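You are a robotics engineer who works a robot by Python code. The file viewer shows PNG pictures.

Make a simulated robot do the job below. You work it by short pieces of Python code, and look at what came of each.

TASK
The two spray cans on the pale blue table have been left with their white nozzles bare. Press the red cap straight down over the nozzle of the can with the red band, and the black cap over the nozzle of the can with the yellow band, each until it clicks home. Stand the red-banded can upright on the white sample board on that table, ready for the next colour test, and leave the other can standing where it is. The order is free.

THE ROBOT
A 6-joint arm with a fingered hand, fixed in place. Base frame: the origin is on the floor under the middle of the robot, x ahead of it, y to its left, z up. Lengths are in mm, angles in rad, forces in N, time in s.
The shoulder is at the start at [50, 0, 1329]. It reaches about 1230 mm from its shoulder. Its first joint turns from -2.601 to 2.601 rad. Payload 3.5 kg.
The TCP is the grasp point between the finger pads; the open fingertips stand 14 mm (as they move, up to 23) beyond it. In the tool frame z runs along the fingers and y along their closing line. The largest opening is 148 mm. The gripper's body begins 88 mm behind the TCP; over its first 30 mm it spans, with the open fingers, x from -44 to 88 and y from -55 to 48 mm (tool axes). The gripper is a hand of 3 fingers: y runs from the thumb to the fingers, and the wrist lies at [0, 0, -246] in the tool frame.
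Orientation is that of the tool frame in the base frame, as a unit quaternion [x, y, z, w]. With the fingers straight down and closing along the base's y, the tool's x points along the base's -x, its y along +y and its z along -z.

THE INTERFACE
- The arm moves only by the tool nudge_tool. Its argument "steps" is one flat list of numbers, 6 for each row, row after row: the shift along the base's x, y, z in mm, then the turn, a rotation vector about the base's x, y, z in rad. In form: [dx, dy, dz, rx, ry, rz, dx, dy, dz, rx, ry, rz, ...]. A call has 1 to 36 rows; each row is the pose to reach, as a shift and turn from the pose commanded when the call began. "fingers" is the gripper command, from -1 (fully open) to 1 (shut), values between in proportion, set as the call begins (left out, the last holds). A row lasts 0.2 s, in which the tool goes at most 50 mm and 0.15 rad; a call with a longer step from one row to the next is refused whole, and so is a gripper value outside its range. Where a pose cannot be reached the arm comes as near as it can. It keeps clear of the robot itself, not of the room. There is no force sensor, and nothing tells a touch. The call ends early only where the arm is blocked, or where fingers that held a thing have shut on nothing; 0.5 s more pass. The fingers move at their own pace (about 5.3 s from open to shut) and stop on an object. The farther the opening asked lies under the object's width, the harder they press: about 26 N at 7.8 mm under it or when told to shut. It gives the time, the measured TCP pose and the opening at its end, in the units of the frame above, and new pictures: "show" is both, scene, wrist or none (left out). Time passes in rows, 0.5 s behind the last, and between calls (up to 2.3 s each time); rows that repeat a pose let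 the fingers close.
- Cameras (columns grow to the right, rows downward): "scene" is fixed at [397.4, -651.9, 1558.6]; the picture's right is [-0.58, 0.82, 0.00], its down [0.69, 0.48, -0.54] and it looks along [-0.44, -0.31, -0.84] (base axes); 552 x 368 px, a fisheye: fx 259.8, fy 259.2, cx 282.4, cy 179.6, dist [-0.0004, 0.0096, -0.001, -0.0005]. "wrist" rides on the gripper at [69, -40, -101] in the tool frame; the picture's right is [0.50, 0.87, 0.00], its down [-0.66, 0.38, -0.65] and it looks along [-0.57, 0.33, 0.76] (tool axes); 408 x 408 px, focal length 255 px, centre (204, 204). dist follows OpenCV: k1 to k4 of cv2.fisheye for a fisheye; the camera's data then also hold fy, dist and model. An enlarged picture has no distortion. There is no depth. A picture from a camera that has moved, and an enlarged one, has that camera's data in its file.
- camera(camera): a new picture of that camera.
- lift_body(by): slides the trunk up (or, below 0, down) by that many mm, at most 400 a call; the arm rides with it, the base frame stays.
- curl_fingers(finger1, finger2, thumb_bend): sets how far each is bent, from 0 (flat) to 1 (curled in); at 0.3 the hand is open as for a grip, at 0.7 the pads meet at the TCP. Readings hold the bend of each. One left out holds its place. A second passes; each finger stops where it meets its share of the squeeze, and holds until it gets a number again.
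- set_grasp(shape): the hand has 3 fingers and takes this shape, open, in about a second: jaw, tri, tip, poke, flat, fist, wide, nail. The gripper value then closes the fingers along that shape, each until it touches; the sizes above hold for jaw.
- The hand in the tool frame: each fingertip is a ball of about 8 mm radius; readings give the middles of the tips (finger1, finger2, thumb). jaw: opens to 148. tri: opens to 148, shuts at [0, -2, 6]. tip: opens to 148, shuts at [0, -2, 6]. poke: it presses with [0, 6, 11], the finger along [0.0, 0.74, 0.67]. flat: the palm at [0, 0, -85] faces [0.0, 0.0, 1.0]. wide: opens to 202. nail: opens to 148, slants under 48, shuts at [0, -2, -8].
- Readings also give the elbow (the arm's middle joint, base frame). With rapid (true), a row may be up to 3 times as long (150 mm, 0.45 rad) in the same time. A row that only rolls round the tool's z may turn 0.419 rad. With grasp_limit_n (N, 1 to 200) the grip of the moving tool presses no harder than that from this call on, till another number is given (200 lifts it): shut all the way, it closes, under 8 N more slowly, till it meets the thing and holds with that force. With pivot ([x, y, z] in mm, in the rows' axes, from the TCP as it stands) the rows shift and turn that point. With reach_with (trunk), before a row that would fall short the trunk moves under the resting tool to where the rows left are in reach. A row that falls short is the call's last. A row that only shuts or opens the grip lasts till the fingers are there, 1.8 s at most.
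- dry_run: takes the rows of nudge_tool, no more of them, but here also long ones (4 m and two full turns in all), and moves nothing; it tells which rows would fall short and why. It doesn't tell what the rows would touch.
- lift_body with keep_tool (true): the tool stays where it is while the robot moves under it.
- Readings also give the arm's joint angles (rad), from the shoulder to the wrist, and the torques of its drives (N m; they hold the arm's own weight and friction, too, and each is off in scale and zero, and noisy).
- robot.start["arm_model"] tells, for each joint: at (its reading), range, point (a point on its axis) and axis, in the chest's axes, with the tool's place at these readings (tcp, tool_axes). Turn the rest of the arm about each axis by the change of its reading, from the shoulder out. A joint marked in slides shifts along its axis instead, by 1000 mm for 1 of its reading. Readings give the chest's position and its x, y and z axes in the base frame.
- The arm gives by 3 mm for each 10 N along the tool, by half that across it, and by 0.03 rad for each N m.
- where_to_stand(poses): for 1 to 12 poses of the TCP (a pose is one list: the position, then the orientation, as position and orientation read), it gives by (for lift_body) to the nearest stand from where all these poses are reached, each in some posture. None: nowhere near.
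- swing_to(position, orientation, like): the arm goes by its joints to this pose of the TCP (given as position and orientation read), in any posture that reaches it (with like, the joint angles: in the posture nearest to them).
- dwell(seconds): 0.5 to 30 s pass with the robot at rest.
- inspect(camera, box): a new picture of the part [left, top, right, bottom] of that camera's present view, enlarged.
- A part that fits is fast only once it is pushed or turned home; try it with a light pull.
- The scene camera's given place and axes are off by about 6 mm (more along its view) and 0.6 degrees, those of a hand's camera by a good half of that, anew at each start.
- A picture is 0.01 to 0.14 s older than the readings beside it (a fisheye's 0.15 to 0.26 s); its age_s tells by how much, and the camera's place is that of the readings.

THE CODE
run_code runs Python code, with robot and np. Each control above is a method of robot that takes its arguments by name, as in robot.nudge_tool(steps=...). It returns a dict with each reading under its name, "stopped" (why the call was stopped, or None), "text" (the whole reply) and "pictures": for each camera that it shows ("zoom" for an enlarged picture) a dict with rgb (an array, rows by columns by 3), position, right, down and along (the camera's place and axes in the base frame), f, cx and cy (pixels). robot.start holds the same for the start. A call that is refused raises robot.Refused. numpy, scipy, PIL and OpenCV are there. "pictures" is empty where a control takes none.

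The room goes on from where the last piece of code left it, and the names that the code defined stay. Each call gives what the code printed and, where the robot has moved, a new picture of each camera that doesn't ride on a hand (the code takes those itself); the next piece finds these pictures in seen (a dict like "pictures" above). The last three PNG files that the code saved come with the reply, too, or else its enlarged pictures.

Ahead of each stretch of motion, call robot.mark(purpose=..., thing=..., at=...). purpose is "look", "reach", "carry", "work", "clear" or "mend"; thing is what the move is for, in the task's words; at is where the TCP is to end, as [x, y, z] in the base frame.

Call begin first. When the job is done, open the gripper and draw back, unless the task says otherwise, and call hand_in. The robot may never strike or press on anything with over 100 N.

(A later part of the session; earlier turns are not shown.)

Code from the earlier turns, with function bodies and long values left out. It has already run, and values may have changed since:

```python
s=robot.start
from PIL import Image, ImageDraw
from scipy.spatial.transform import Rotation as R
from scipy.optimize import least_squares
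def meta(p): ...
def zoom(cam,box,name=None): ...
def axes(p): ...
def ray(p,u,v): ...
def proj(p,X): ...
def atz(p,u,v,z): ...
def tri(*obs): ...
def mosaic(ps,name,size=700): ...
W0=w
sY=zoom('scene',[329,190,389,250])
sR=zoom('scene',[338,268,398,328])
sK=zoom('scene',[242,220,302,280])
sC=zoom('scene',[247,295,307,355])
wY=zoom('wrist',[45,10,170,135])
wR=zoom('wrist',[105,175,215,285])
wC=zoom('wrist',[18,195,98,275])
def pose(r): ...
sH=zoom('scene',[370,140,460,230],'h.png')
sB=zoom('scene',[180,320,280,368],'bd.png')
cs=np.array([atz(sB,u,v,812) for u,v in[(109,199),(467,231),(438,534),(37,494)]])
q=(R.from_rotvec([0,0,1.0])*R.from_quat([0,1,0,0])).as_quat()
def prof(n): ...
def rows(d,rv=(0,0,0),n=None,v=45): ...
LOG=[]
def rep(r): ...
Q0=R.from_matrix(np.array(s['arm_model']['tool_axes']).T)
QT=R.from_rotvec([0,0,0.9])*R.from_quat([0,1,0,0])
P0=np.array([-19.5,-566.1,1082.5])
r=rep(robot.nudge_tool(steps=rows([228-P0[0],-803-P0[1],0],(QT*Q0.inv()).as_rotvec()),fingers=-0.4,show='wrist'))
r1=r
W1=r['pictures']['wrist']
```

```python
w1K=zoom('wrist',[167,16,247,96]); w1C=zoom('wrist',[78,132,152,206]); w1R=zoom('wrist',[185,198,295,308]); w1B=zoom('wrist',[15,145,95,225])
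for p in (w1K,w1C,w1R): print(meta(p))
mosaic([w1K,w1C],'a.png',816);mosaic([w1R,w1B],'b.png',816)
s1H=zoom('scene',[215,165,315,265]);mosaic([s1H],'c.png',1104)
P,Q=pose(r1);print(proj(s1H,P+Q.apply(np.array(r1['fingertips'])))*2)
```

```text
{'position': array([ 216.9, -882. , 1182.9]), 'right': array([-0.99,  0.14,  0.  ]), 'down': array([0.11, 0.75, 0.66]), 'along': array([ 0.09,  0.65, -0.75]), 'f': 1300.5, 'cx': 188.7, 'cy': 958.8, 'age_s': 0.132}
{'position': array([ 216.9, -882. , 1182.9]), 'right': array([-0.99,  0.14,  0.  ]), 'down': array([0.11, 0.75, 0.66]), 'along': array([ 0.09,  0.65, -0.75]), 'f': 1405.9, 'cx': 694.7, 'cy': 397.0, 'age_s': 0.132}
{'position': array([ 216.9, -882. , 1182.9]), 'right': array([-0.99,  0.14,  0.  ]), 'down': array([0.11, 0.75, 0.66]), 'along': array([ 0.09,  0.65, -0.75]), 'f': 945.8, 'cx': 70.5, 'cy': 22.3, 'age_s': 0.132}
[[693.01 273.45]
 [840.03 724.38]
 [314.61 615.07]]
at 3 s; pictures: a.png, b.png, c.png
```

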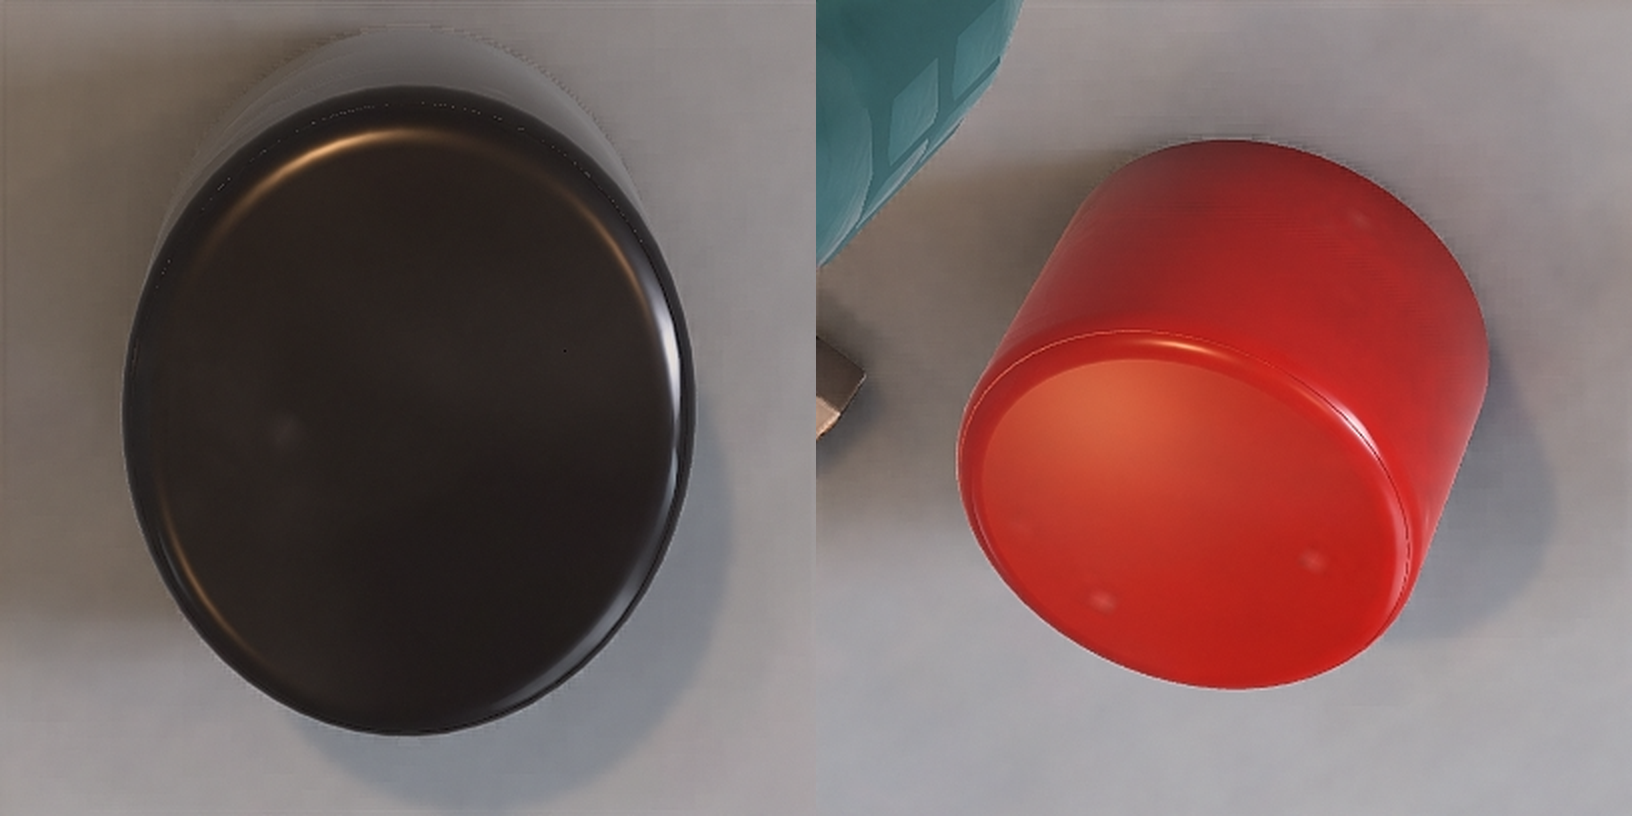

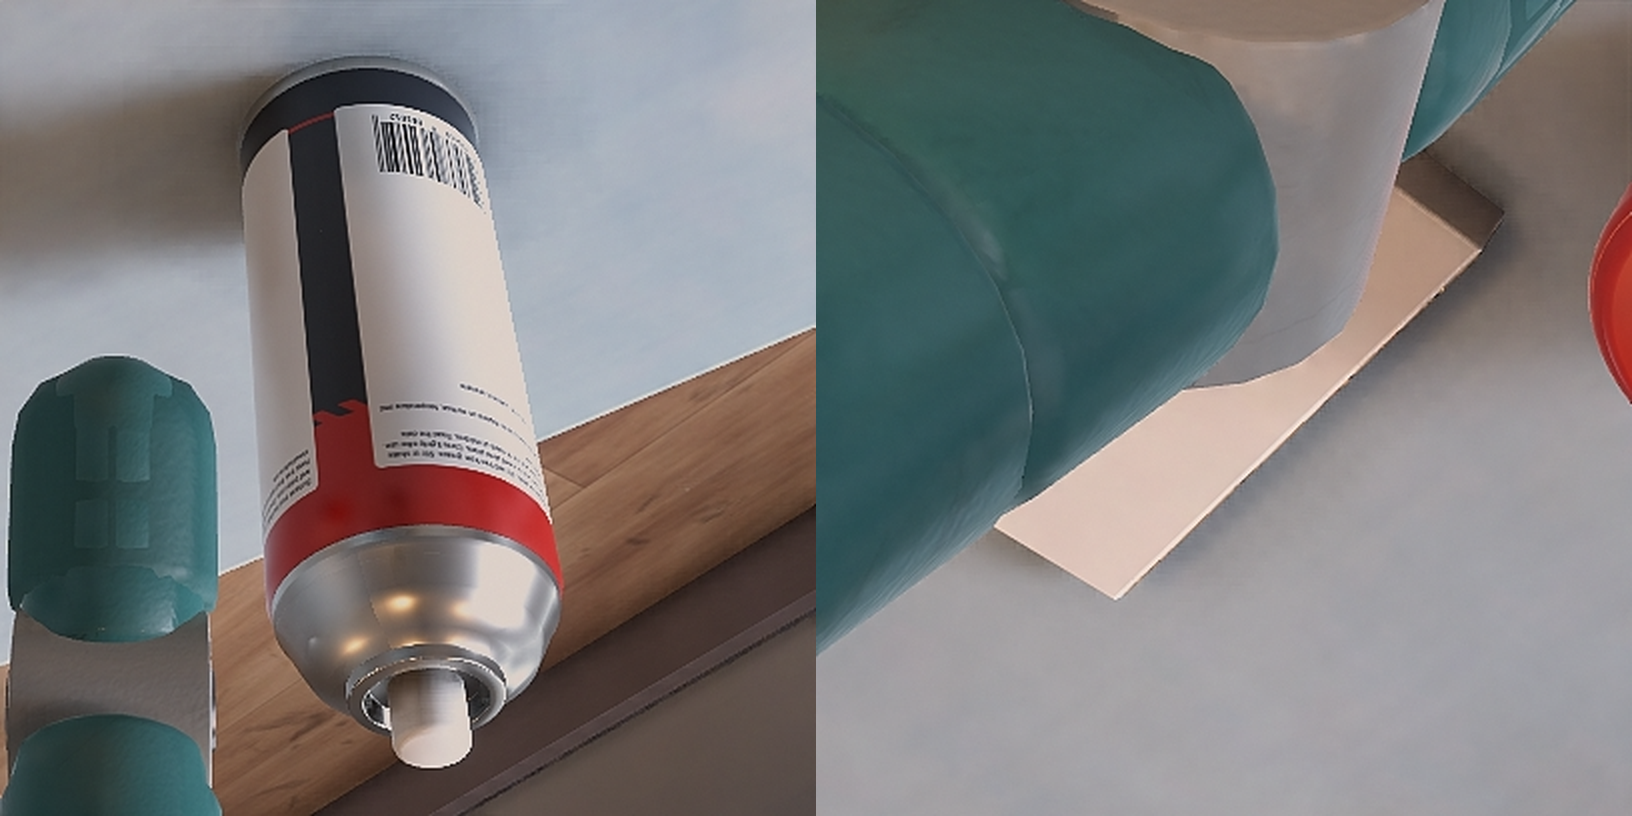

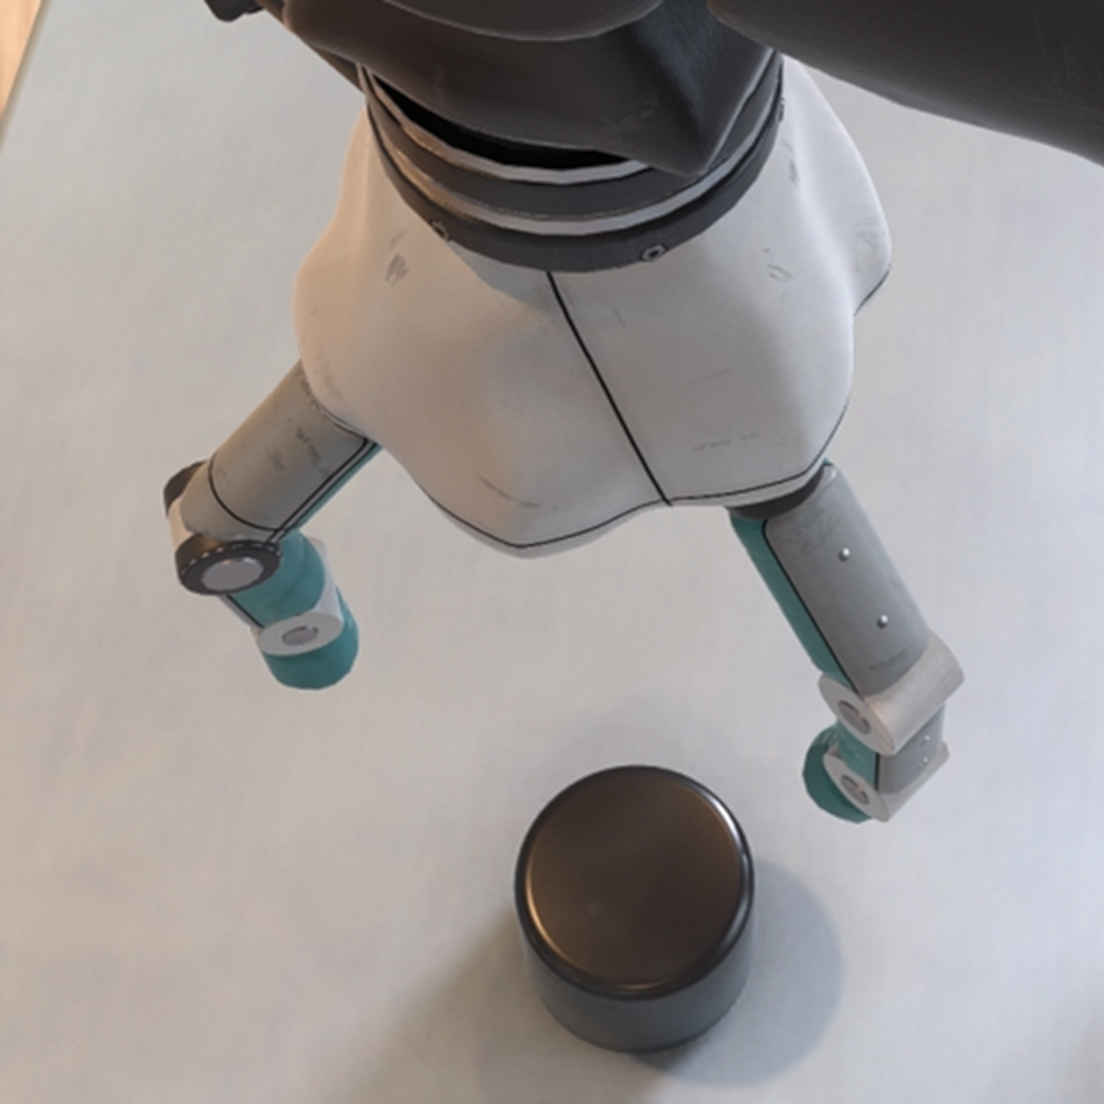

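```python
PAR={} # name:(init,sigma)
def addp(n,v,sig=None): PAR[n]=(np.atleast_1d(np.array(v,float)),None if sig is None else np.atleast_1d(np.array(sig,float)))
addp('scene',[0]*6,[4,4,7,.007,.007,.007]);addp('wrist',[0]*6,[2.2,2.2,3.5,.004,.004,.004])
def addview(n): addp(n,[0]*6,[.6,.6,.6,.003,.003,.003])
addview('v0');addview('v1')
def cor(p,view,x):
    q=dict(meta(p));A=axes(p);pos=np.array(p['position'],float)
    for c in ([x['scene']] if view=='scene' else [x['wrist']]+([x[view]] if view in x else [])):
        pos=pos+A.T@c[:3];A=(A.T@R.from_rotvec(c[3:]).as_matrix()).T
    q.update(position=pos,right=A[0],down=A[1],along=A[2]);return q
OBS=[]
def pt(view,p,uv,fn,sig=0.4,name=''): OBS.append(('pt',view,meta(p),np.array(uv,float),fn,sig,name))
def circ(view,p,uvs,fn,sig=0.4,name=''): OBS.append(('c',view,meta(p),np.array(uvs,float),fn,sig,name))
def rays(q,uv):
    uv=np.atleast_2d(uv);d=np.c_[(uv[:,0]-q['cx'])/q['f'],(uv[:,1]-q['cy'])/q['f'],np.ones(len(uv))]@np.array([q['right'],q['down'],q['along']]);return d/np.linalg.norm(d,axis=1)[:,None]
def res1(o,x):
    k,view,p,uv,fn,sig,name=o;q=cor(p,view,x);d=rays(q,uv)
    if k=='pt': return np.cross(np.array(fn(x))-q['position'],d[0])
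    cx,cy,cz,rr=fn(x);X=q['position']+d*((cz-q['position'][2])/d[:,2])[:,None]
    e=X[:,:2]-[cx,cy];n=np.linalg.norm(e,axis=1);u=e/n[:,None];dr=(d[:,:2]*u).sum(1)
    return (n-rr)*np.abs(d[:,2])/np.hypot(dr,d[:,2])
def solve(verbose=True):
    ks=list(PAR);ix=np.cumsum([0]+[len(PAR[k][0]) for k in ks]);un=lambda v:{k:v[ix[i]:ix[i+1]] for i,k in enumerate(ks)}
    def f(v):
        x=un(v);return np.concatenate([res1(o,x)/o[5] for o in OBS]+[(x[k]-PAR[k][0])/PAR[k][1] for k in ks if PAR[k][1] is not None])
    so=least_squares(f,np.concatenate([PAR[k][0] for k in ks]),x_scale='jac',loss='soft_l1',f_scale=2);x=un(so.x);sd=un(np.sqrt(np.diag(np.linalg.pinv(so.jac.T@so.jac))))
    if verbose:
        for k in ks: print(k,np.round(x[k],4).tolist() if len(x[k])==6 else x[k],'+-',sd[k] if len(x[k])<6 else '')
        print([(o[6],o[1],round(float(np.sqrt(np.mean(res1(o,x)**2))),2)) for o in OBS])
    return x
for n,v in dict(spA=[390,-655,853],spB=[420,-660,853],spK=[235,-812,853],b1=[463,-670],b2=[566,-608],zb=[812],zt=[802],tc=[800,-100],Rc=[215,-510],Yc=[21,-647],zn=[980],Kc=[228,-803],Cc=[397,-671],rc=[32],ztop=[853],zsh=[940],rs=[31],rin=[28]).items(): addp(n,v)
G=lambda n:(lambda x:x[n])
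def J(*ns): return lambda x:np.concatenate([x[n] for n in ns])
A=lambda *a:np.array(a,float)
pt('scene',sC,A(1318-828,344)/1.5,G('spA'),name='spA');pt('v0',wC,A(1501-1224,325)/1.5,G('spA'),name='spA');pt('v1',w1C,A(1312-816,560)/2,G('spA'),name='spA')
pt('scene',sC,A(1245-828,484)/1.5,G('spB'),name='spB');pt('v0',wC,A(1488-1224,401)/1.5,G('spB'),name='spB');pt('v1',w1C,A(1103-816,601)/2,G('spB'),name='spB')
pt('scene',sK,A(372,395)/1.5,G('spK'),name='spK');pt('v1',w1K,A(286,430)/2,G('spK'),name='spK')
pt('scene',sC,A(1085-828,644)/1.5,J('b1','zb'),name='b1');pt('v1',w1B,A(1481-816,251)/2,J('b1','zb'),name='b1');pt('v1',w1B,A(1504-816,212)/2,J('b1','zt'),name='b1b')
pt('scene',sB,A(438,534),J('b2','zb'),.7,'b2');pt('v1',w1B,A(1117-816,600)/2,J('b2','zb'),name='b2');pt('v0',wC,A(1621-1224,611)/1.5,J('b2','zb'),.7,'b2');pt('v0',wC,A(1636-1224,581)/1.5,J('b2','zt'),.7,'b2b')
pt('v0',W0,A(445,632)/2,J('tc','zt'),3,'tc');pt('v1',W1,A(250,626)/2,J('tc','zt'),3,'tc')
pt('scene',sR,A(1350-828,336)/1.5,J('Rc','zn'),.6,'Rn');pt('v0',wR,A(873-612,556)/1.5,J('Rc','zn'),.6,'Rn');pt('v1',w1R,A(432,745)/2,J('Rc','zn'),.6,'Rn')
pt('scene',sY,A(505,198)/1.5,J('Yc','zn'),.6,'Yn');pt('v0',wY,A(195,440)/1.5,J('Yc','zn'),.6,'Yn')
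def tipsof(r): P,Q=pose(r);return P+Q.apply(np.array(r['fingertips']))
K_=lambda v:(lambda x:v)
pt('scene',sH,A(73,216),K_(tipsof(s)[2]),2,'th0');pt('scene',sH,A(279,455),K_(tipsof(s)[1]),2,'f20')
pt('scene',s1H,A(310,643)/2,K_(tipsof(r1)[2]),1.5,'th1');pt('scene',s1H,A(850,772)/2,K_(tipsof(r1)[1]),1.5,'f21')
addp('ze',[849])
circ('v1',w1K,A([123,420],[693,420],[410,86],[160,255],[650,235],[250,145],[560,135])/2,J('Kc','ze','rc'),name='Ktop')
circ('scene',sK,A([281,365],[555,365],[415,502],[320,461],[515,461])/1.5,J('Kc','ze','rc'),name='Ktop')
circ('scene',sK,A([415,559],[350,541],[490,538])/1.5,J('Kc','zt','rc'),name='Kbot')
circ('scene',sC,(A([1117,390],[1385,386],[1252,230],[1250,547])-[828,0])/1.5,J('Cc','ze','rc'),name='Ctop')
circ('v1',w1C,(A([1140,330],[1000,372],[1300,377],[1390,470],[1409,550])-[816,0])/2,J('Cc','ze','rc'),name='Ctop')
circ('v1',w1C,(A([1240,140],[1150,155],[1380,185],[1460,268],[1489,350])-[816,0])/2,J('Cc','zt','rc'),name='Cbot')
circ('v0',wC,(A([1500,117],[1450,124],[1600,145],[1655,190],[1667,225])-[1224,0])/1.5,J('Cc','zt','rc'),name='Cbot')
circ('v1',w1R,A([415,524],[330,545],[500,537],[550,578],[280,590])/2,J('Rc','zsh','rs'),name='Rsh')
circ('v0',wR,(A([880,375],[810,389],[960,395],[1005,440],[780,420])-[612,0])/1.5,J('Rc','zsh','rs'),name='Rsh')
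circ('scene',sR,(A([1156,330],[1180,420],[1250,495],[1330,518],[1185,243])-[828,0])/1.5,J('Rc','zsh','rs'),name='Rsh')
circ('scene',sY,A([317,260],[340,325],[400,380],[480,399],[560,380])/1.5,J('Yc','zsh','rs'),name='Ysh')
circ('v0',wY,A([205,171],[140,185],[320,210],[410,305],[446,410])/1.5,J('Yc','zsh','rs'),name='Ysh')
X=solve()
```

```text
scene [-0.541, -1.3344, 0.7347, 0.0085, -0.0005, -0.0038] +- 
wrist [0.9202, -0.0599, 5.3767, 0.0012, 0.0001, 0.0019] +- 
v0 [-0.2036, 0.0327, 0.1534, 0.0007, 0.0016, -0.0015] +- 
v1 [0.2746, -0.0371, -0.0269, -0.0001, -0.0015, 0.0028] +- 
spA [ 374.91 -662.97  854.4 ] +- [1.14 1.19 3.03]
spB [ 407.33 -660.68  854.49] +- [1.21 1.23 3.07]
spK [ 233.85 -816.56  855.31] +- [1.29 1.45 3.29]
b1 [ 456.32 -673.58] +- [1.38 1.36]
b2 [ 558.19 -611.67] +- [1.8  1.53]
zb [814.21] +- [3.33]
zt [802.16] +- [3.28]
tc [ 569.58 -150.11] +- [4.19 4.82]
Rc [ 209.63 -511.56] +- [1.08 0.97]
Yc [  18.93 -647.04] +- [1.52 1.04]
zn [980.77] +- [2.38]
Kc [ 220.78 -813.24] +- [1.31 1.45]
Cc [ 390.55 -671.35] +- [1.16 1.22]
rc [31.94] +- [0.2]
ztop [736.22] +- [0.]
zsh [948.73] +- [2.48]
rs [30.81] +- [0.26]
rin [437.14] +- [0.]
ze [853.92] +- [3.02]
[('spA', 'scene', 0.04), ('spA', 'v0', 0.06), ('spA', 'v1', 0.08), ('spB', 'scene', 0.14), ('spB', 'v0', 0.03), ('spB', 'v1', 0.12), ('spK', 'scene', 0.05), ('spK', 'v1', 0.05), ('b1', 'scene', 0.22), ('b1', 'v1', 0.1), ('b1b', 'v1', 0.25), ('b2', 'scene', 0.29), ('b2', 'v1', 0.21), ('b2', 'v0', 0.24), ('b2b', 'v0', 0.35), ('tc', 'v0', 0.47), ('tc', 'v1', 0.39), ('Rn', 'scene', 0.57), ('Rn', 'v0', 0.4), ('Rn', 'v1', 0.17), ('Yn', 'scene', 0.69), ('Yn', 'v0', 0.09), ('th0', 'scene', 1.1), ('f20', 'scene', 0.99), ('th1', 'scene', 0.67), ('f21', 'scene', 1.77), ('Ktop', 'v1', 0.3), ('Ktop', 'scene', 0.53), ('Kbot',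 'scene', 0.5), ('Ctop', 'scene', 0.12), ('Ctop', 'v1', 0.54), ('Cbot', 'v1', 0.32), ('Cbot', 'v0', 0.25), ('Rsh', 'v1', 0.37), ('Rsh', 'v0', 0.37), ('Rsh', 'scene', 0.17), ('Ysh', 'scene', 0.29), ('Ysh', 'v0', 0.56)]
at 3 s; pictures: none, as the robot has not moved
```

```python
del PAR['ztop'],PAR['rin']
robot.mark(purpose='reach',thing='black cap',at=[221,-813,840])
r=rep(robot.nudge_tool(steps=rows([-7,-10.5,0],n=2)))
r2=rep(robot.lift_body(by=-243));print(r2['text'])
W2=robot.camera(camera='wrist')['pictures']['wrist'];print(meta(W2))
w2K=zoom('wrist',[124,100,284,260])
mosaic([W2,w2K],'a.png',816)
```

```text
{'stopped': None, 'clock': 3.7, 'position': [219.8, -813.5, 1082.3], 'orientation': [-0.436, 0.9, 0.002, -0.001], 'grip_width': 99.6, 'bend': [0.42, 0.42, 0.44], 'fingertips': [[51.6, 29.9, 6.2], [-50.1, 29.4, 5.9], [-0.3, -60.1, 6.2]], 'joint angles': [1.365, 0.0, 0.202, 0.188, -0.002, -1.574, 2.445], 'joint torques': [0.06, 0.04, -0.44, -0.32, 0.01, 0.01, -0.02], 'chest position': [0.5, 0.7, 1328.3], 'trunk travel left (down, up)': [-844.0, 126.0]}
{'stopped': None, 'clock': 6.8, 'position': [220.2, -812.7, 839.6], 'orientation': [-0.436, 0.9, 0.002, -0.001], 'grip_width': 99.6, 'bend': [0.42, 0.42, 0.44], 'fingertips': [[51.6, 29.9, 6.2], [-50.1, 29.4, 5.9], [-0.3, -60.1, 6.2]], 'joint angles': [1.365, 0.0, 0.204, 0.188, -0.002, -1.574, 2.447], 'joint torques': [0.06, 0.03, 0.21, 0.23, 0.0, 0.01, 0.0], 'chest position': [-0.2, -0.4, 1085.0], 'trunk travel left (down, up)': [-601.0, 369.0]}
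clock: 6.8
position: [220.2, -812.7, 839.6]
orientation: [-0.436, 0.9, 0.002, -0.001]
grip_width: 99.6
shape: jaw
bend: [0.42, 0.42, 0.44]
fingertips: [[51.6, 29.9, 6.2], [-50.1, 29.4, 5.9], [-0.3, -60.1, 6.2]]
joint angles: [1.365, 0.0, 0.204, 0.188, -0.002, -1.574, 2.447]
joint torques: [0.06, 0.03, 0.21, 0.23, 0.0, 0.01, 0.0]
elbow: [197.7, -716.2, 1084.8]
trunk travel left (down, up): [-601.0, 369.0]
chest position: [-0.2, -0.4, 1085.0]
chest axes: [[1.0, 0.0, 0.0], [0.0, 1.0, 0.0001], [0.0, -0.0001, 1.0]]
{'position': array([ 210.2, -891.9,  939.8]), 'right': array([-0.99,  0.15,  0.  ]), 'down': array([0.11, 0.75, 0.66]), 'along': array([ 0.09,  0.65, -0.76]), 'f': 255.0, 'cx': 204.0, 'cy': 204.0, 'age_s': 0.13}
at 7 s; pictures: scene, a.png
```

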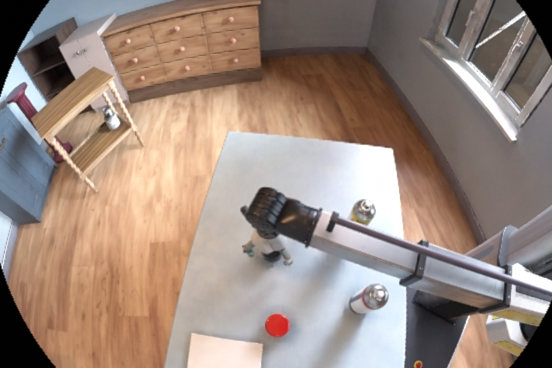

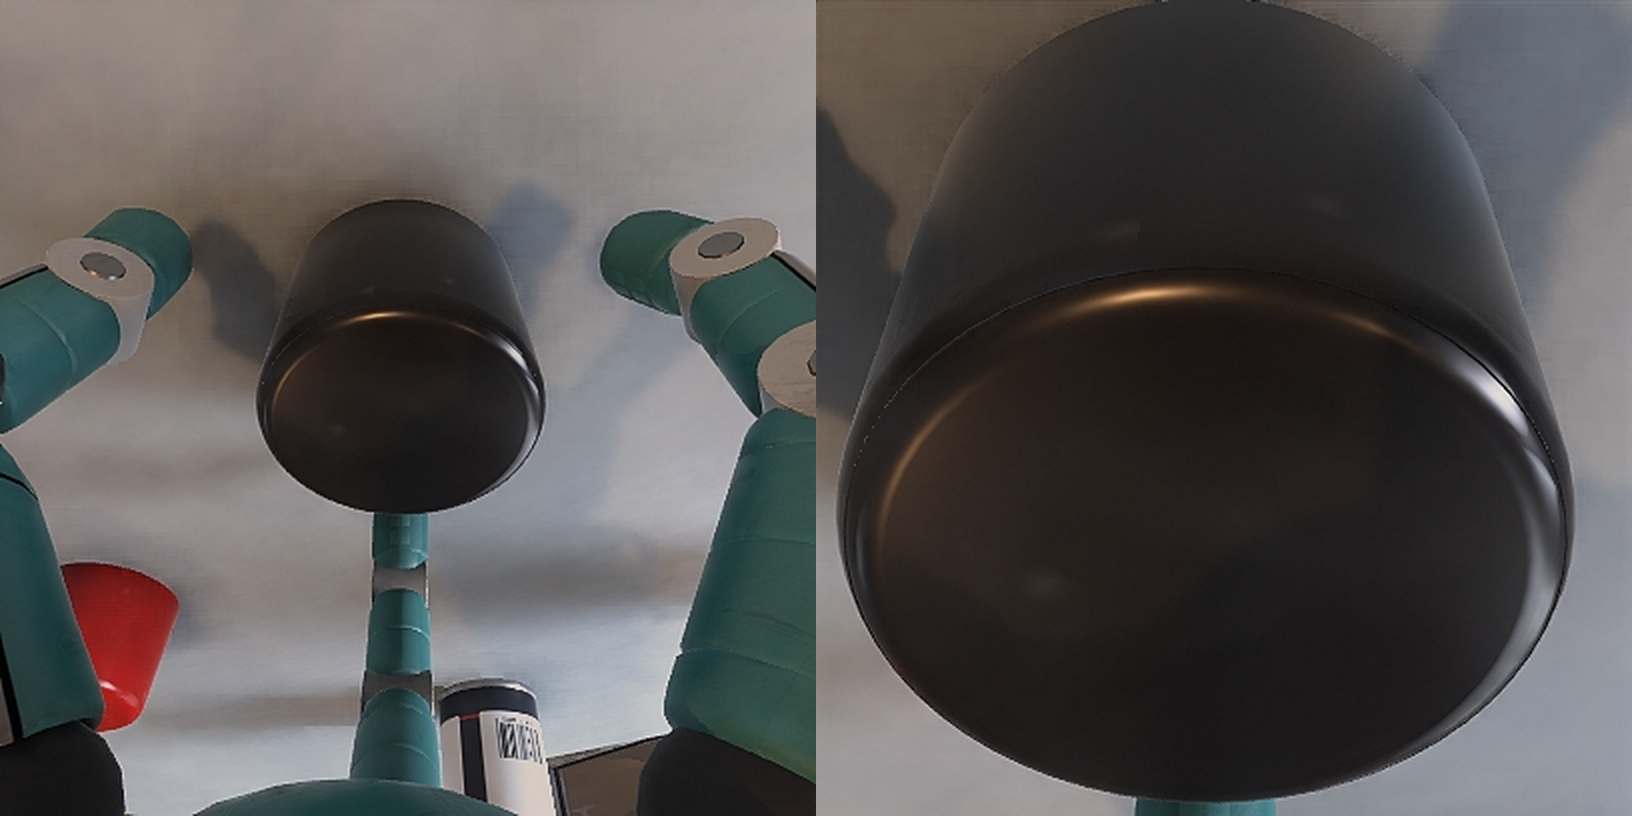

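```python
addview('v2')
pt('v2',w2K,A(1043-816,586)/2,G('spK'),.3,name='spK')
circ('v2',w2K,(A([1215,267],[1060,287],[940,350],[885,405],[848,490],[1400,305],[1510,390],[1560,475])-[816,0])/2,J('Kc','ze','rc'),.3,name='Ktop')
circ('v2',w2K,(A([1120,15],[1050,43],[1005,75],[1330,19],[1400,58],[1440,102])-[816,0])/2,J('Kc','zt','rc'),.3,name='Kbot')
X=solve()
w2R=zoom('wrist',[205,328,285,408]);w2C=zoom('wrist',[15,275,110,370]);s2H=zoom('scene',[235,215,305,285])
def ring(c,n=180): t=np.linspace(0,2*np.pi,n,endpoint=False);return np.c_[c[0]+c[3]*np.cos(t),c[1]+c[3]*np.sin(t),np.full(n,c[2])]
def over(p,view,cs=(),pts=(),k=2,n=90):
    q=cor(p,view,X);im=Image.fromarray(p['rgb']);im=im.resize((int(im.width*k),int(im.height*k)),Image.LANCZOS);d=ImageDraw.Draw(im)
    cols=['lime','cyan','magenta','yellow','orange','white']
    for i,c in enumerate(cs):
        for u,v in proj(q,ring(c,n))*k: d.ellipse([u-1.4,v-1.4,u+.6,v+.6],fill=cols[i%6])
    for P in pts:
        u,v=proj(q,P)[0]*k;d.line([u-6,v,u+6,v],fill='red');d.line([u,v-6,u,v+6],fill='red')
    return np.array(im)
mosaic([over(w2K,'v2',[J('Kc','ze','rc')(X),J('Kc','zt','rc')(X)]),over(s2H,'scene',[J('Kc','ze','rc')(X)],tipsof(r2),k=1.5)],'a.png',None)
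mosaic([over(w2R,'v2',[J('Rc','zt','rc')(X)]),over(w2C,'v2',[J('Cc','ze','rc')(X),J('Cc','zt','rc')(X)])],'b.png',None)
```

```text
scene [-0.752, -1.7551, 0.2083, 0.0074, -0.0, -0.0047] +- 
wrist [1.2618, -0.1905, 5.58, -0.0024, -0.0009, 0.0] +- 
v0 [-0.2981, 0.1413, 0.1279, 0.002, 0.0021, -0.0014] +- 
v1 [0.1513, 0.159, 0.2947, 0.0004, -0.0023, 0.0025] +- 
spA [ 375.26 -662.18  855.93] +- [1.01 1.1  2.43]
spB [ 407.62 -659.86  856.11] +- [1.05 1.14 2.44]
spK [ 234.81 -815.74  856.49] +- [1.11 1.21 2.28]
b1 [ 456.6 -672.6] +- [1.17 1.24]
b2 [ 558.44 -610.69] +- [1.49 1.43]
zb [816.21] +- [2.56]
zt [803.75] +- [2.52]
tc [ 570.65 -148.32] +- [4.11 4.62]
Rc [ 209.88 -511.03] +- [0.98 0.89]
Yc [  19.35 -646.59] +- [1.3 1. ]
zn [981.51] +- [2.15]
Kc [ 221.54 -812.16] +- [1.12 1.19]
Cc [ 390.82 -670.58] +- [1.01 1.12]
rc [31.78] +- [0.16]
zsh [949.53] +- [2.21]
rs [30.78] +- [0.24]
ze [855.91] +- [2.34]
v2 [0.2339, -0.3236, -0.2936, -0.0047, -0.0003, -0.001] +- 
[('spA', 'scene', 0.04), ('spA', 'v0', 0.06), ('spA', 'v1', 0.08), ('spB', 'scene', 0.15), ('spB', 'v0', 0.03), ('spB', 'v1', 0.13), ('spK', 'scene', 0.26), ('spK', 'v1', 0.12), ('b1', 'scene', 0.27), ('b1', 'v1', 0.08), ('b1b', 'v1', 0.38), ('b2', 'scene', 0.2), ('b2', 'v1', 0.22), ('b2', 'v0', 0.28), ('b2b', 'v0', 0.59), ('tc', 'v0', 0.58), ('tc', 'v1', 0.43), ('Rn', 'scene', 0.61), ('Rn', 'v0', 0.4), ('Rn', 'v1', 0.13), ('Yn', 'scene', 0.69), ('Yn', 'v0', 0.1), ('th0', 'scene', 1.08), ('f20', 'scene', 1.28), ('th1', 'scene', 0.61), ('f21', 'scene', 1.95), ('Ktop', 'v1', 0.38), ('Ktop', 'scene', 0.57), ('Kbot', 'scene', 0.5), ('Ctop', 'scene', 0.13), ('Ctop', 'v1', 0.46), ('Cbot', 'v1', 0.23), ('Cbot', 'v0', 0.26), ('Rsh', 'v1', 0.42), ('Rsh', 'v0', 0.36), ('Rsh', 'scene', 0.18), ('Ysh', 'scene', 0.31), ('Ysh', 'v0',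 0.54), ('spK', 'v2', 0.2), ('Ktop', 'v2', 0.59), ('Kbot', 'v2', 0.32)]
at 7 s; pictures: a.png, b.png
```

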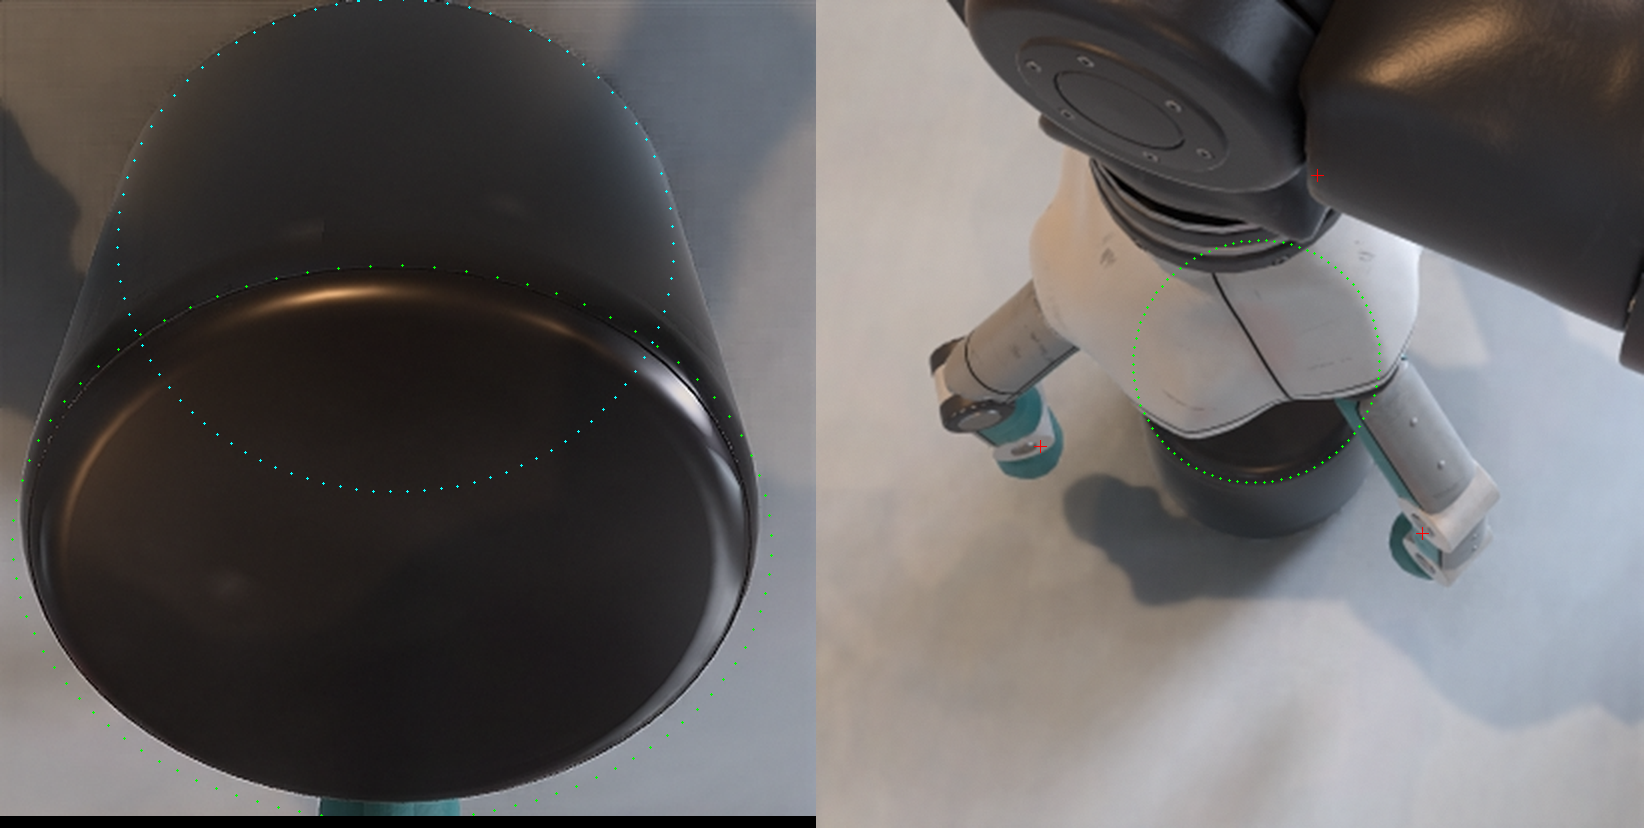

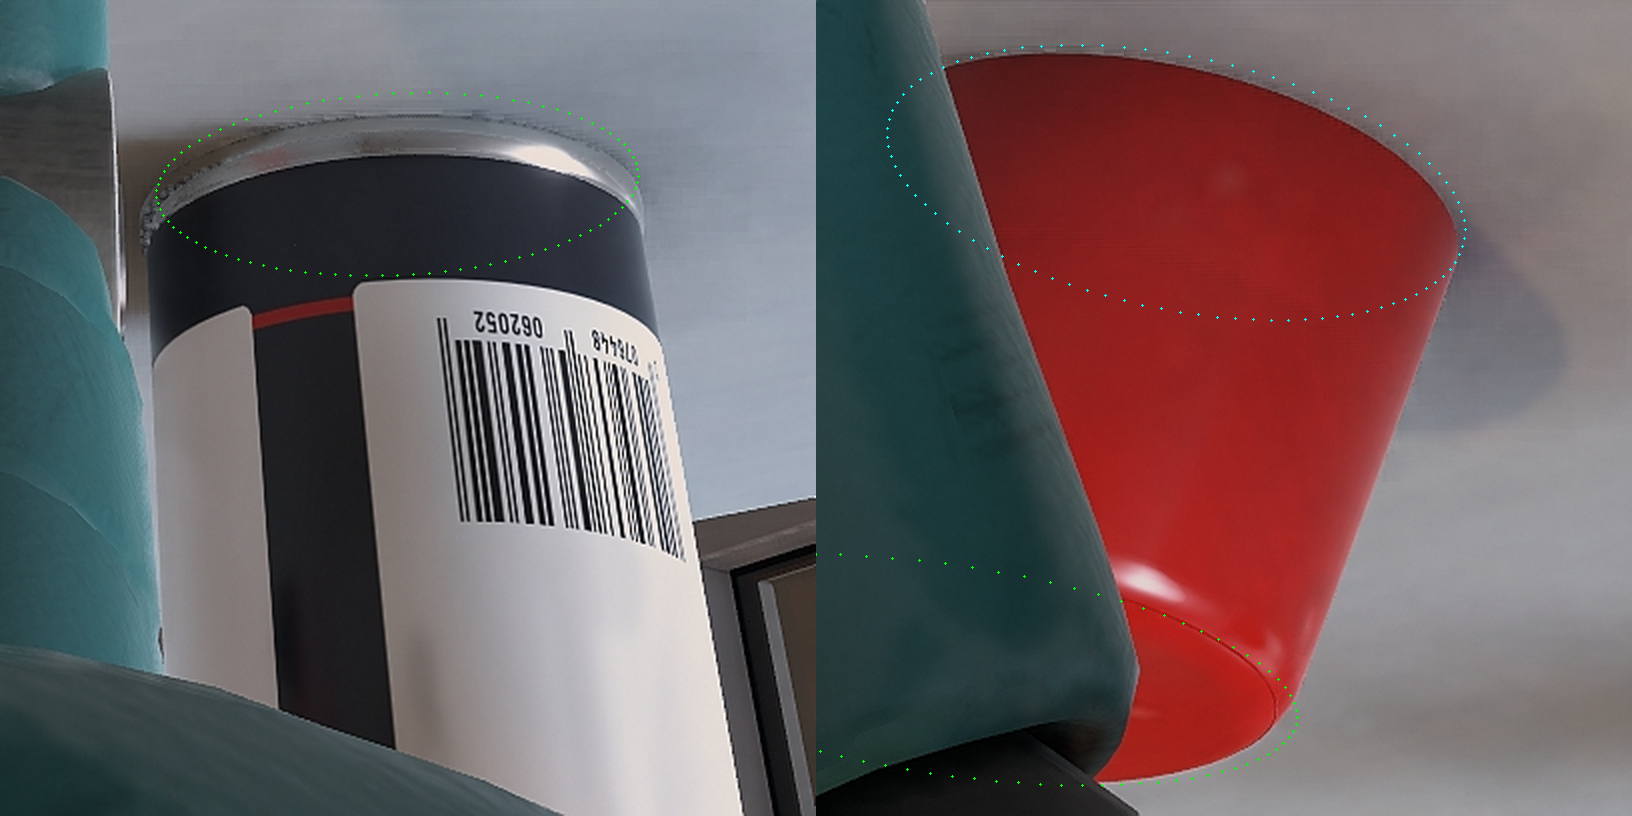

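```python
def sil(view,p,uvs,fn,sig=0.3,name=''): OBS.append(('s',view,meta(p),np.array(uvs,float),fn,sig,name))
def cdist(o,d,C):
    C=np.atleast_2d(C);t=(C[:,None,2]-o[2])/d[None,:,2];e=o[:2]+t[...,None]*d[None,:,:2]-C[:,None,:2]
    n=np.linalg.norm(e,axis=2);dr=(d[None,:,:2]*e).sum(2)/n
    return (n-C[:,None,3]),np.abs(d[None,:,2])/np.hypot(dr,d[None,:,2])
def res1(o,x):
    k,view,p,uv,fn,sig,name=o;q=cor(p,view,x);d=rays(q,uv)
    if k=='pt': return np.cross(np.array(fn(x))-q['position'],d[0])
    a,f=cdist(q['position'],d,np.array(fn(x)));i=a.argmin(0);j=np.arange(len(d));return a[i,j]*f[i,j]
addp('hc',[53]);addp('rt',[31.5]);addp('rr',[3.5],[1.5]);addp('rse',[30]);addp('rb',[32.5])
def capprof(x,c,z0):
    h,rt,rr,rc=x['hc'][0],x['rt'][0],x['rr'][0],x['rc'][0];t=np.linspace(0,1,40);a=np.linspace(0,np.pi/2,10)[1:]
    zz=np.r_[t*(h-rr),h-rr+rr*np.sin(a)];r_=np.r_[rc+(rt-rc)*t,rt-rr+rr*np.cos(a)]
    return np.c_[np.full(len(zz),c[0]),np.full(len(zz),c[1]),z0+zz,r_]
def canprof(x,c,dz=0):
    zz=np.linspace(x['zt'][0]+5,x['zsh'][0]-4,120)+dz;return np.c_[np.full(len(zz),c[0]),np.full(len(zz),c[1]),zz,np.full(len(zz),x['rb'][0])]
OBS[:]=[o for o in OBS if o[6] not in('Ktop','Ctop')]
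KP=lambda x:capprof(x,x['Kc'],x['zt'][0]);CP=lambda x:capprof(x,x['Cc'],x['zt'][0])
sil('v1',w1K,A([123,420],[693,420],[410,737],[200,636],[620,636],[300,714],[520,714])/2,KP,name='Ks')
sil('scene',sK,A([281,365],[555,365],[420,230],[322,270],[516,270])/1.5,KP,name='Ks')
sil('v2',w2K,(A([837,520],[1575,520],[1205,800],[1000,757],[1420,755],[900,683],[1520,675],[890,285],[1520,290])-[816,0])/2,KP,name='Ks')
sil('scene',sC,(A([1117,390],[1385,386],[1252,230],[1250,547])-[828,0])/1.5,CP,name='Cs')
sil('v1',w1C,(A([957,460],[1240,689],[1100,653],[1000,562],[1380,640],[1450,505],[1040,290])-[816,0])/2,CP,name='Cs')
sil('v0',wC,(A([1322,305],[1510,423],[1400,392],[1625,330],[1370,220])-[1224,0])/1.5,CP,.5,name='Cs')
sil('v2',w2C,(A([1070,54],[980,61],[1250,85],[1400,163],[1459,245],[1385,465],[1310,665],[1200,769],[1110,781])-[816,0])/2,CP,name='Cs')
circ('v1',w1C,(A([1140,330],[1000,372],[1300,377],[1390,470],[1409,550])-[816,0])/2,J('Cc','ze','rse'),name='Cseam')
circ('v2',w2K,(A([1215,267],[1060,287],[940,350],[885,405],[848,490],[1400,305],[1510,390],[1560,475])-[816,0])/2,J('Kc','ze','rse'),.3,name='Kseam')
circ('v2',w2C,(A([1130,600],[1210,636],[1265,680],[1277,712])-[816,0])/2,J('Cc','ze','rse'),.3,name='Cseam')
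circ('v1',w1K,A([420,102],[300,131],[205,210],[520,127])/2,J('Kc','ze','rse'),.3,name='Kseam')
RP=lambda x:canprof(x,x['Rc']);YP=lambda x:canprof(x,x['Yc'])
sil('v2',w2R,A([151,330],[163,660],[662,340],[694,525],[740,795])/2,RP,name='Rs')
sil('v1',w1R,A([243,200],[263,530],[488,180],[538,443])/2,RP,name='Rs')
addp('lab',[205,-543,820]);pt('v2',w2R,A(353,303)/2,G('lab'),name='lab');pt('v1',w1R,A(334,115)/2,G('lab'),name='lab')
X=solve()
mosaic([over(w2K,'v2',KP(X)[[0,39,44,48]]),over(w1R,'v1',list(RP(X)[[0,-1]])+[J('Rc','zsh','rs')(X),np.r_[J('Rc','zn')(X),6]])],'a.png',None)
cs=list(YP(X)[[0,-1]])+[J('Yc','zsh','rs')(X),np.r_[J('Yc','zn')(X),6]]
mosaic([over(wY,'v0',cs),over(sY,'scene',cs,k=1.5)],'b.png',None)
```

```text
scene [-0.6587, -3.2621, 0.9808, 0.0046, -0.0002, -0.0038] +- 
wrist [1.7585, -0.0498, 5.3412, 0.0002, -0.0021, -0.0022] +- 
v0 [-0.2041, -0.0557, 0.3838, 0.0003, 0.0017, -0.0012] +- 
v1 [0.2244, 0.1999, -0.074, -0.0009, -0.0032, 0.0037] +- 
spA [ 375.74 -662.41  855.82] +- [0.95 1.03 2.22]
spB [ 408.14 -660.09  856.04] +- [0.98 1.07 2.22]
spK [ 234.81 -815.89  855.78] +- [1.06 1.15 2.19]
b1 [ 457.14 -673.11] +- [1.06 1.16]
b2 [ 559.15 -611.03] +- [1.31 1.32]
zb [816.36] +- [2.29]
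zt [804.61] +- [2.25]
tc [ 569.81 -150.01] +- [4.06 4.34]
Rc [ 209.8  -510.96] +- [0.94 0.82]
Yc [  19.51 -646.65] +- [1.17 0.99]
zn [981.13] +- [2.05]
Kc [ 221.46 -812.66] +- [1.05 1.13]
Cc [ 391.2  -670.76] +- [0.93 1.05]
rc [32.59] +- [0.19]
zsh [949.36] +- [2.1]
rs [30.99] +- [0.23]
ze [853.99] +- [2.17]
v2 [0.1017, -0.1459, -0.1684, 0.0007, 0.0, -0.0038] +- 
hc [50.55] +- [0.5]
rt [32.04] +- [0.14]
rr [4.01] +- [0.95]
rse [30.8] +- [0.17]
rb [32.39] +- [0.15]
lab [ 215.36 -541.16  823.47] +- [0.97 1.59 2.42]
[('spA', 'scene', 0.08), ('spA', 'v0', 0.04), ('spA', 'v1', 0.1), ('spB', 'scene', 0.07), ('spB', 'v0', 0.02), ('spB', 'v1', 0.05), ('spK', 'scene', 0.16), ('spK', 'v1', 0.09), ('b1', 'scene', 0.22), ('b1', 'v1', 0.04), ('b1b', 'v1', 0.23), ('b2', 'scene', 0.14), ('b2', 'v1', 0.08), ('b2', 'v0', 0.17), ('b2b', 'v0', 0.08), ('tc', 'v0', 1.34), ('tc', 'v1', 0.84), ('Rn', 'scene', 0.51), ('Rn', 'v0', 0.32), ('Rn', 'v1', 0.14), ('Yn', 'scene', 0.6), ('Yn', 'v0', 0.16), ('th0', 'scene', 0.91), ('f20', 'scene', 1.07), ('th1', 'scene', 0.62), ('f21', 'scene', 1.83), ('Kbot', 'scene', 0.36), ('Cbot', 'v1', 0.23), ('Cbot', 'v0', 0.24), ('Rsh', 'v1', 0.52), ('Rsh', 'v0', 0.45), ('Rsh', 'scene', 0.12), ('Ysh', 'scene', 0.33), ('Ysh', 'v0', 0.49), ('spK', 'v2', 0.05), ('Kbot', 'v2', 0.23), ('Ks', 'v1', 0.23), ('Ks', 'scene', 0.13), ('Ks', 'v2', 0.35), ('Cs', 'scene', 0.13), ('Cs', 'v1', 0.4), ('Cs', 'v0', 0.53), ('Cs', 'v2', 0.17), ('Cseam', 'v1', 0.35), ('Kseam', 'v2', 0.1), ('Cseam', 'v2', 0.06), ('Kseam', 'v1', 0.1), ('Rs', 'v2', 0.08), ('Rs', 'v1', 0.23), ('lab', 'v2', 0.05), ('lab', 'v1', 0.05)]
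at 7 s; pictures: a.png, b.png
```

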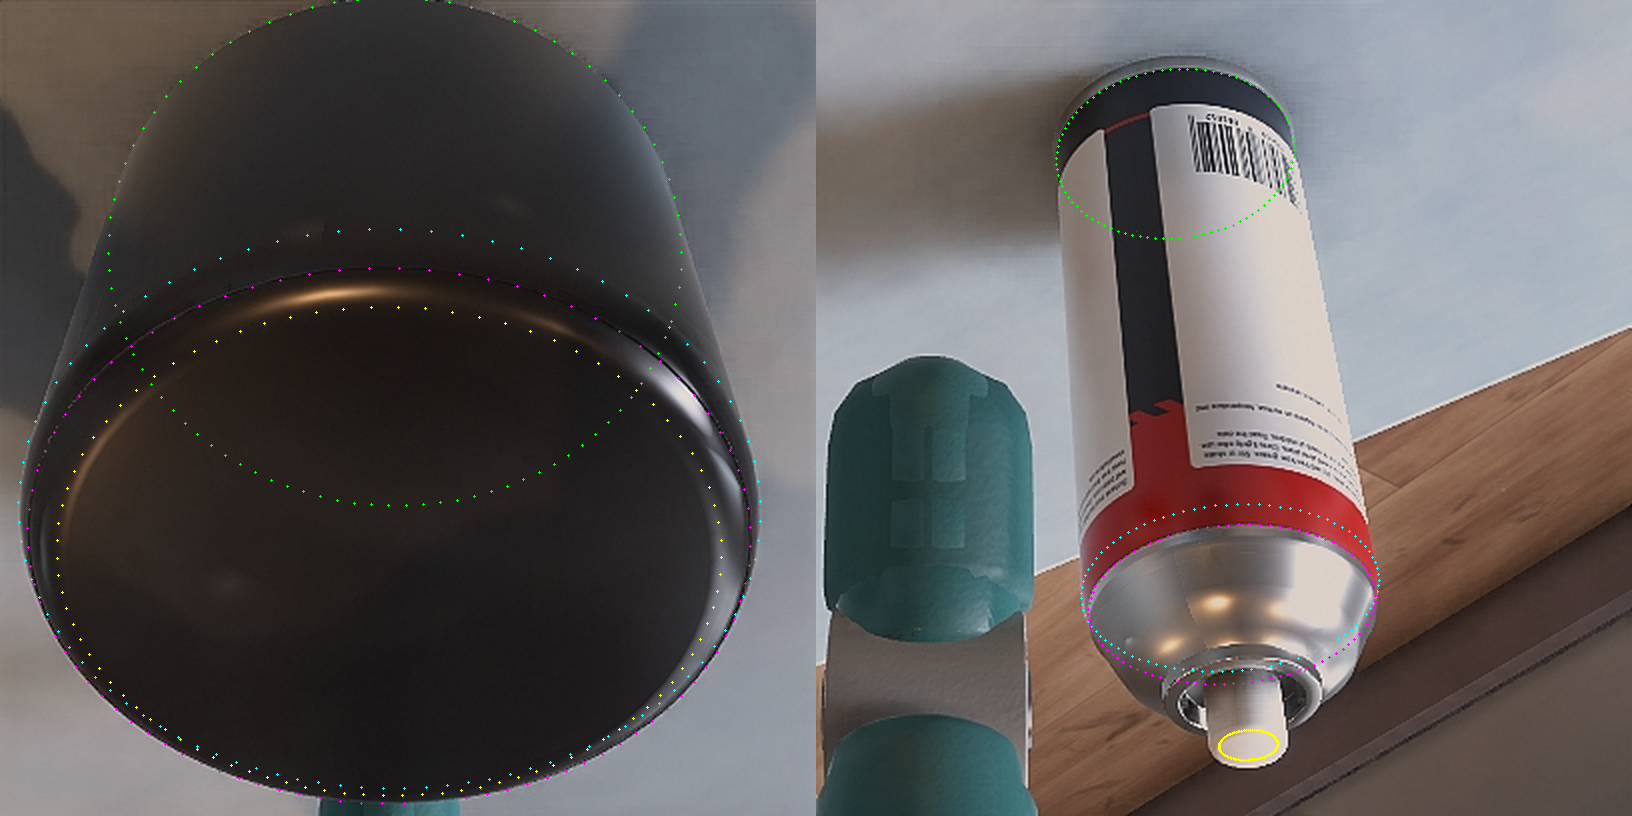

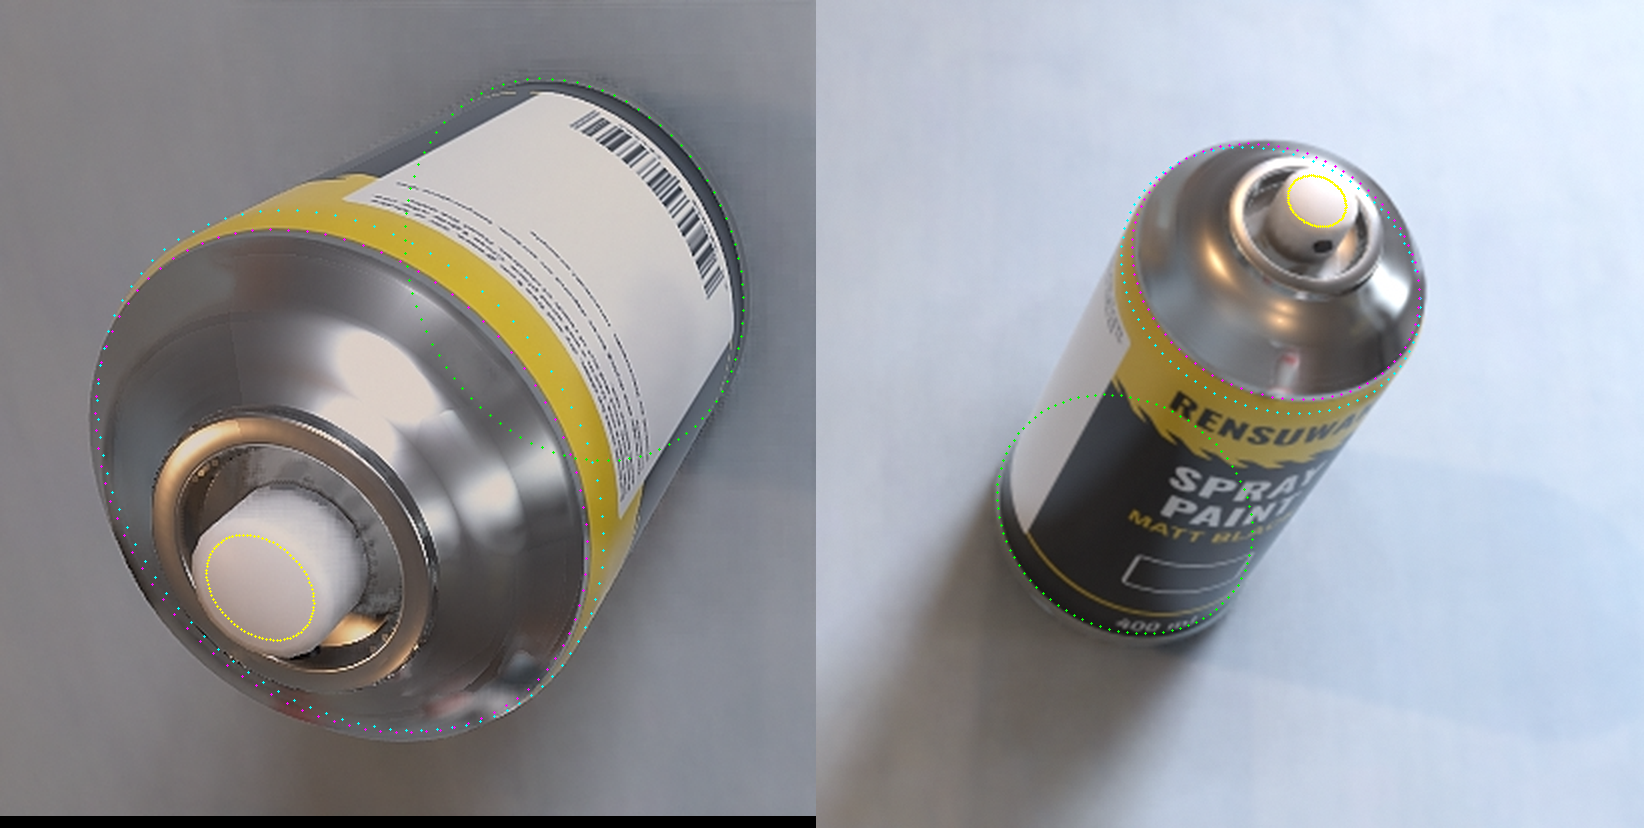

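```python
r3=rep(robot.nudge_tool(steps=[0,0,0,0,0,0],fingers=1,show='wrist'));W3=r3['pictures']['wrist']
w3K=zoom('wrist',[114,90,294,270])
mosaic([W3,over(w3K,'v3',KP(X)[[0,44]])],'a.png',816)
```

```text
{'stopped': None, 'clock': 8.9, 'position': [219.1, -812.6, 839.9], 'orientation': [-0.436, 0.9, 0.002, -0.001], 'grip_width': 61.2, 'bend': [0.55, 0.55, 0.53], 'fingertips': [[31.8, 19.2, 4.6], [-31.9, 17.8, 4.8], [-0.1, -38.6, 5.4]], 'joint angles': [1.365, 0.0, 0.204, 0.188, -0.002, -1.574, 2.447], 'joint torques': [-0.01, 0.04, 0.26, 0.24, 0.0, 0.01, 0.0], 'chest position': [-0.2, -0.4, 1085.5], 'trunk travel left (down, up)': [-601.0, 369.0]}
at 9 s; pictures: scene, a.png
```

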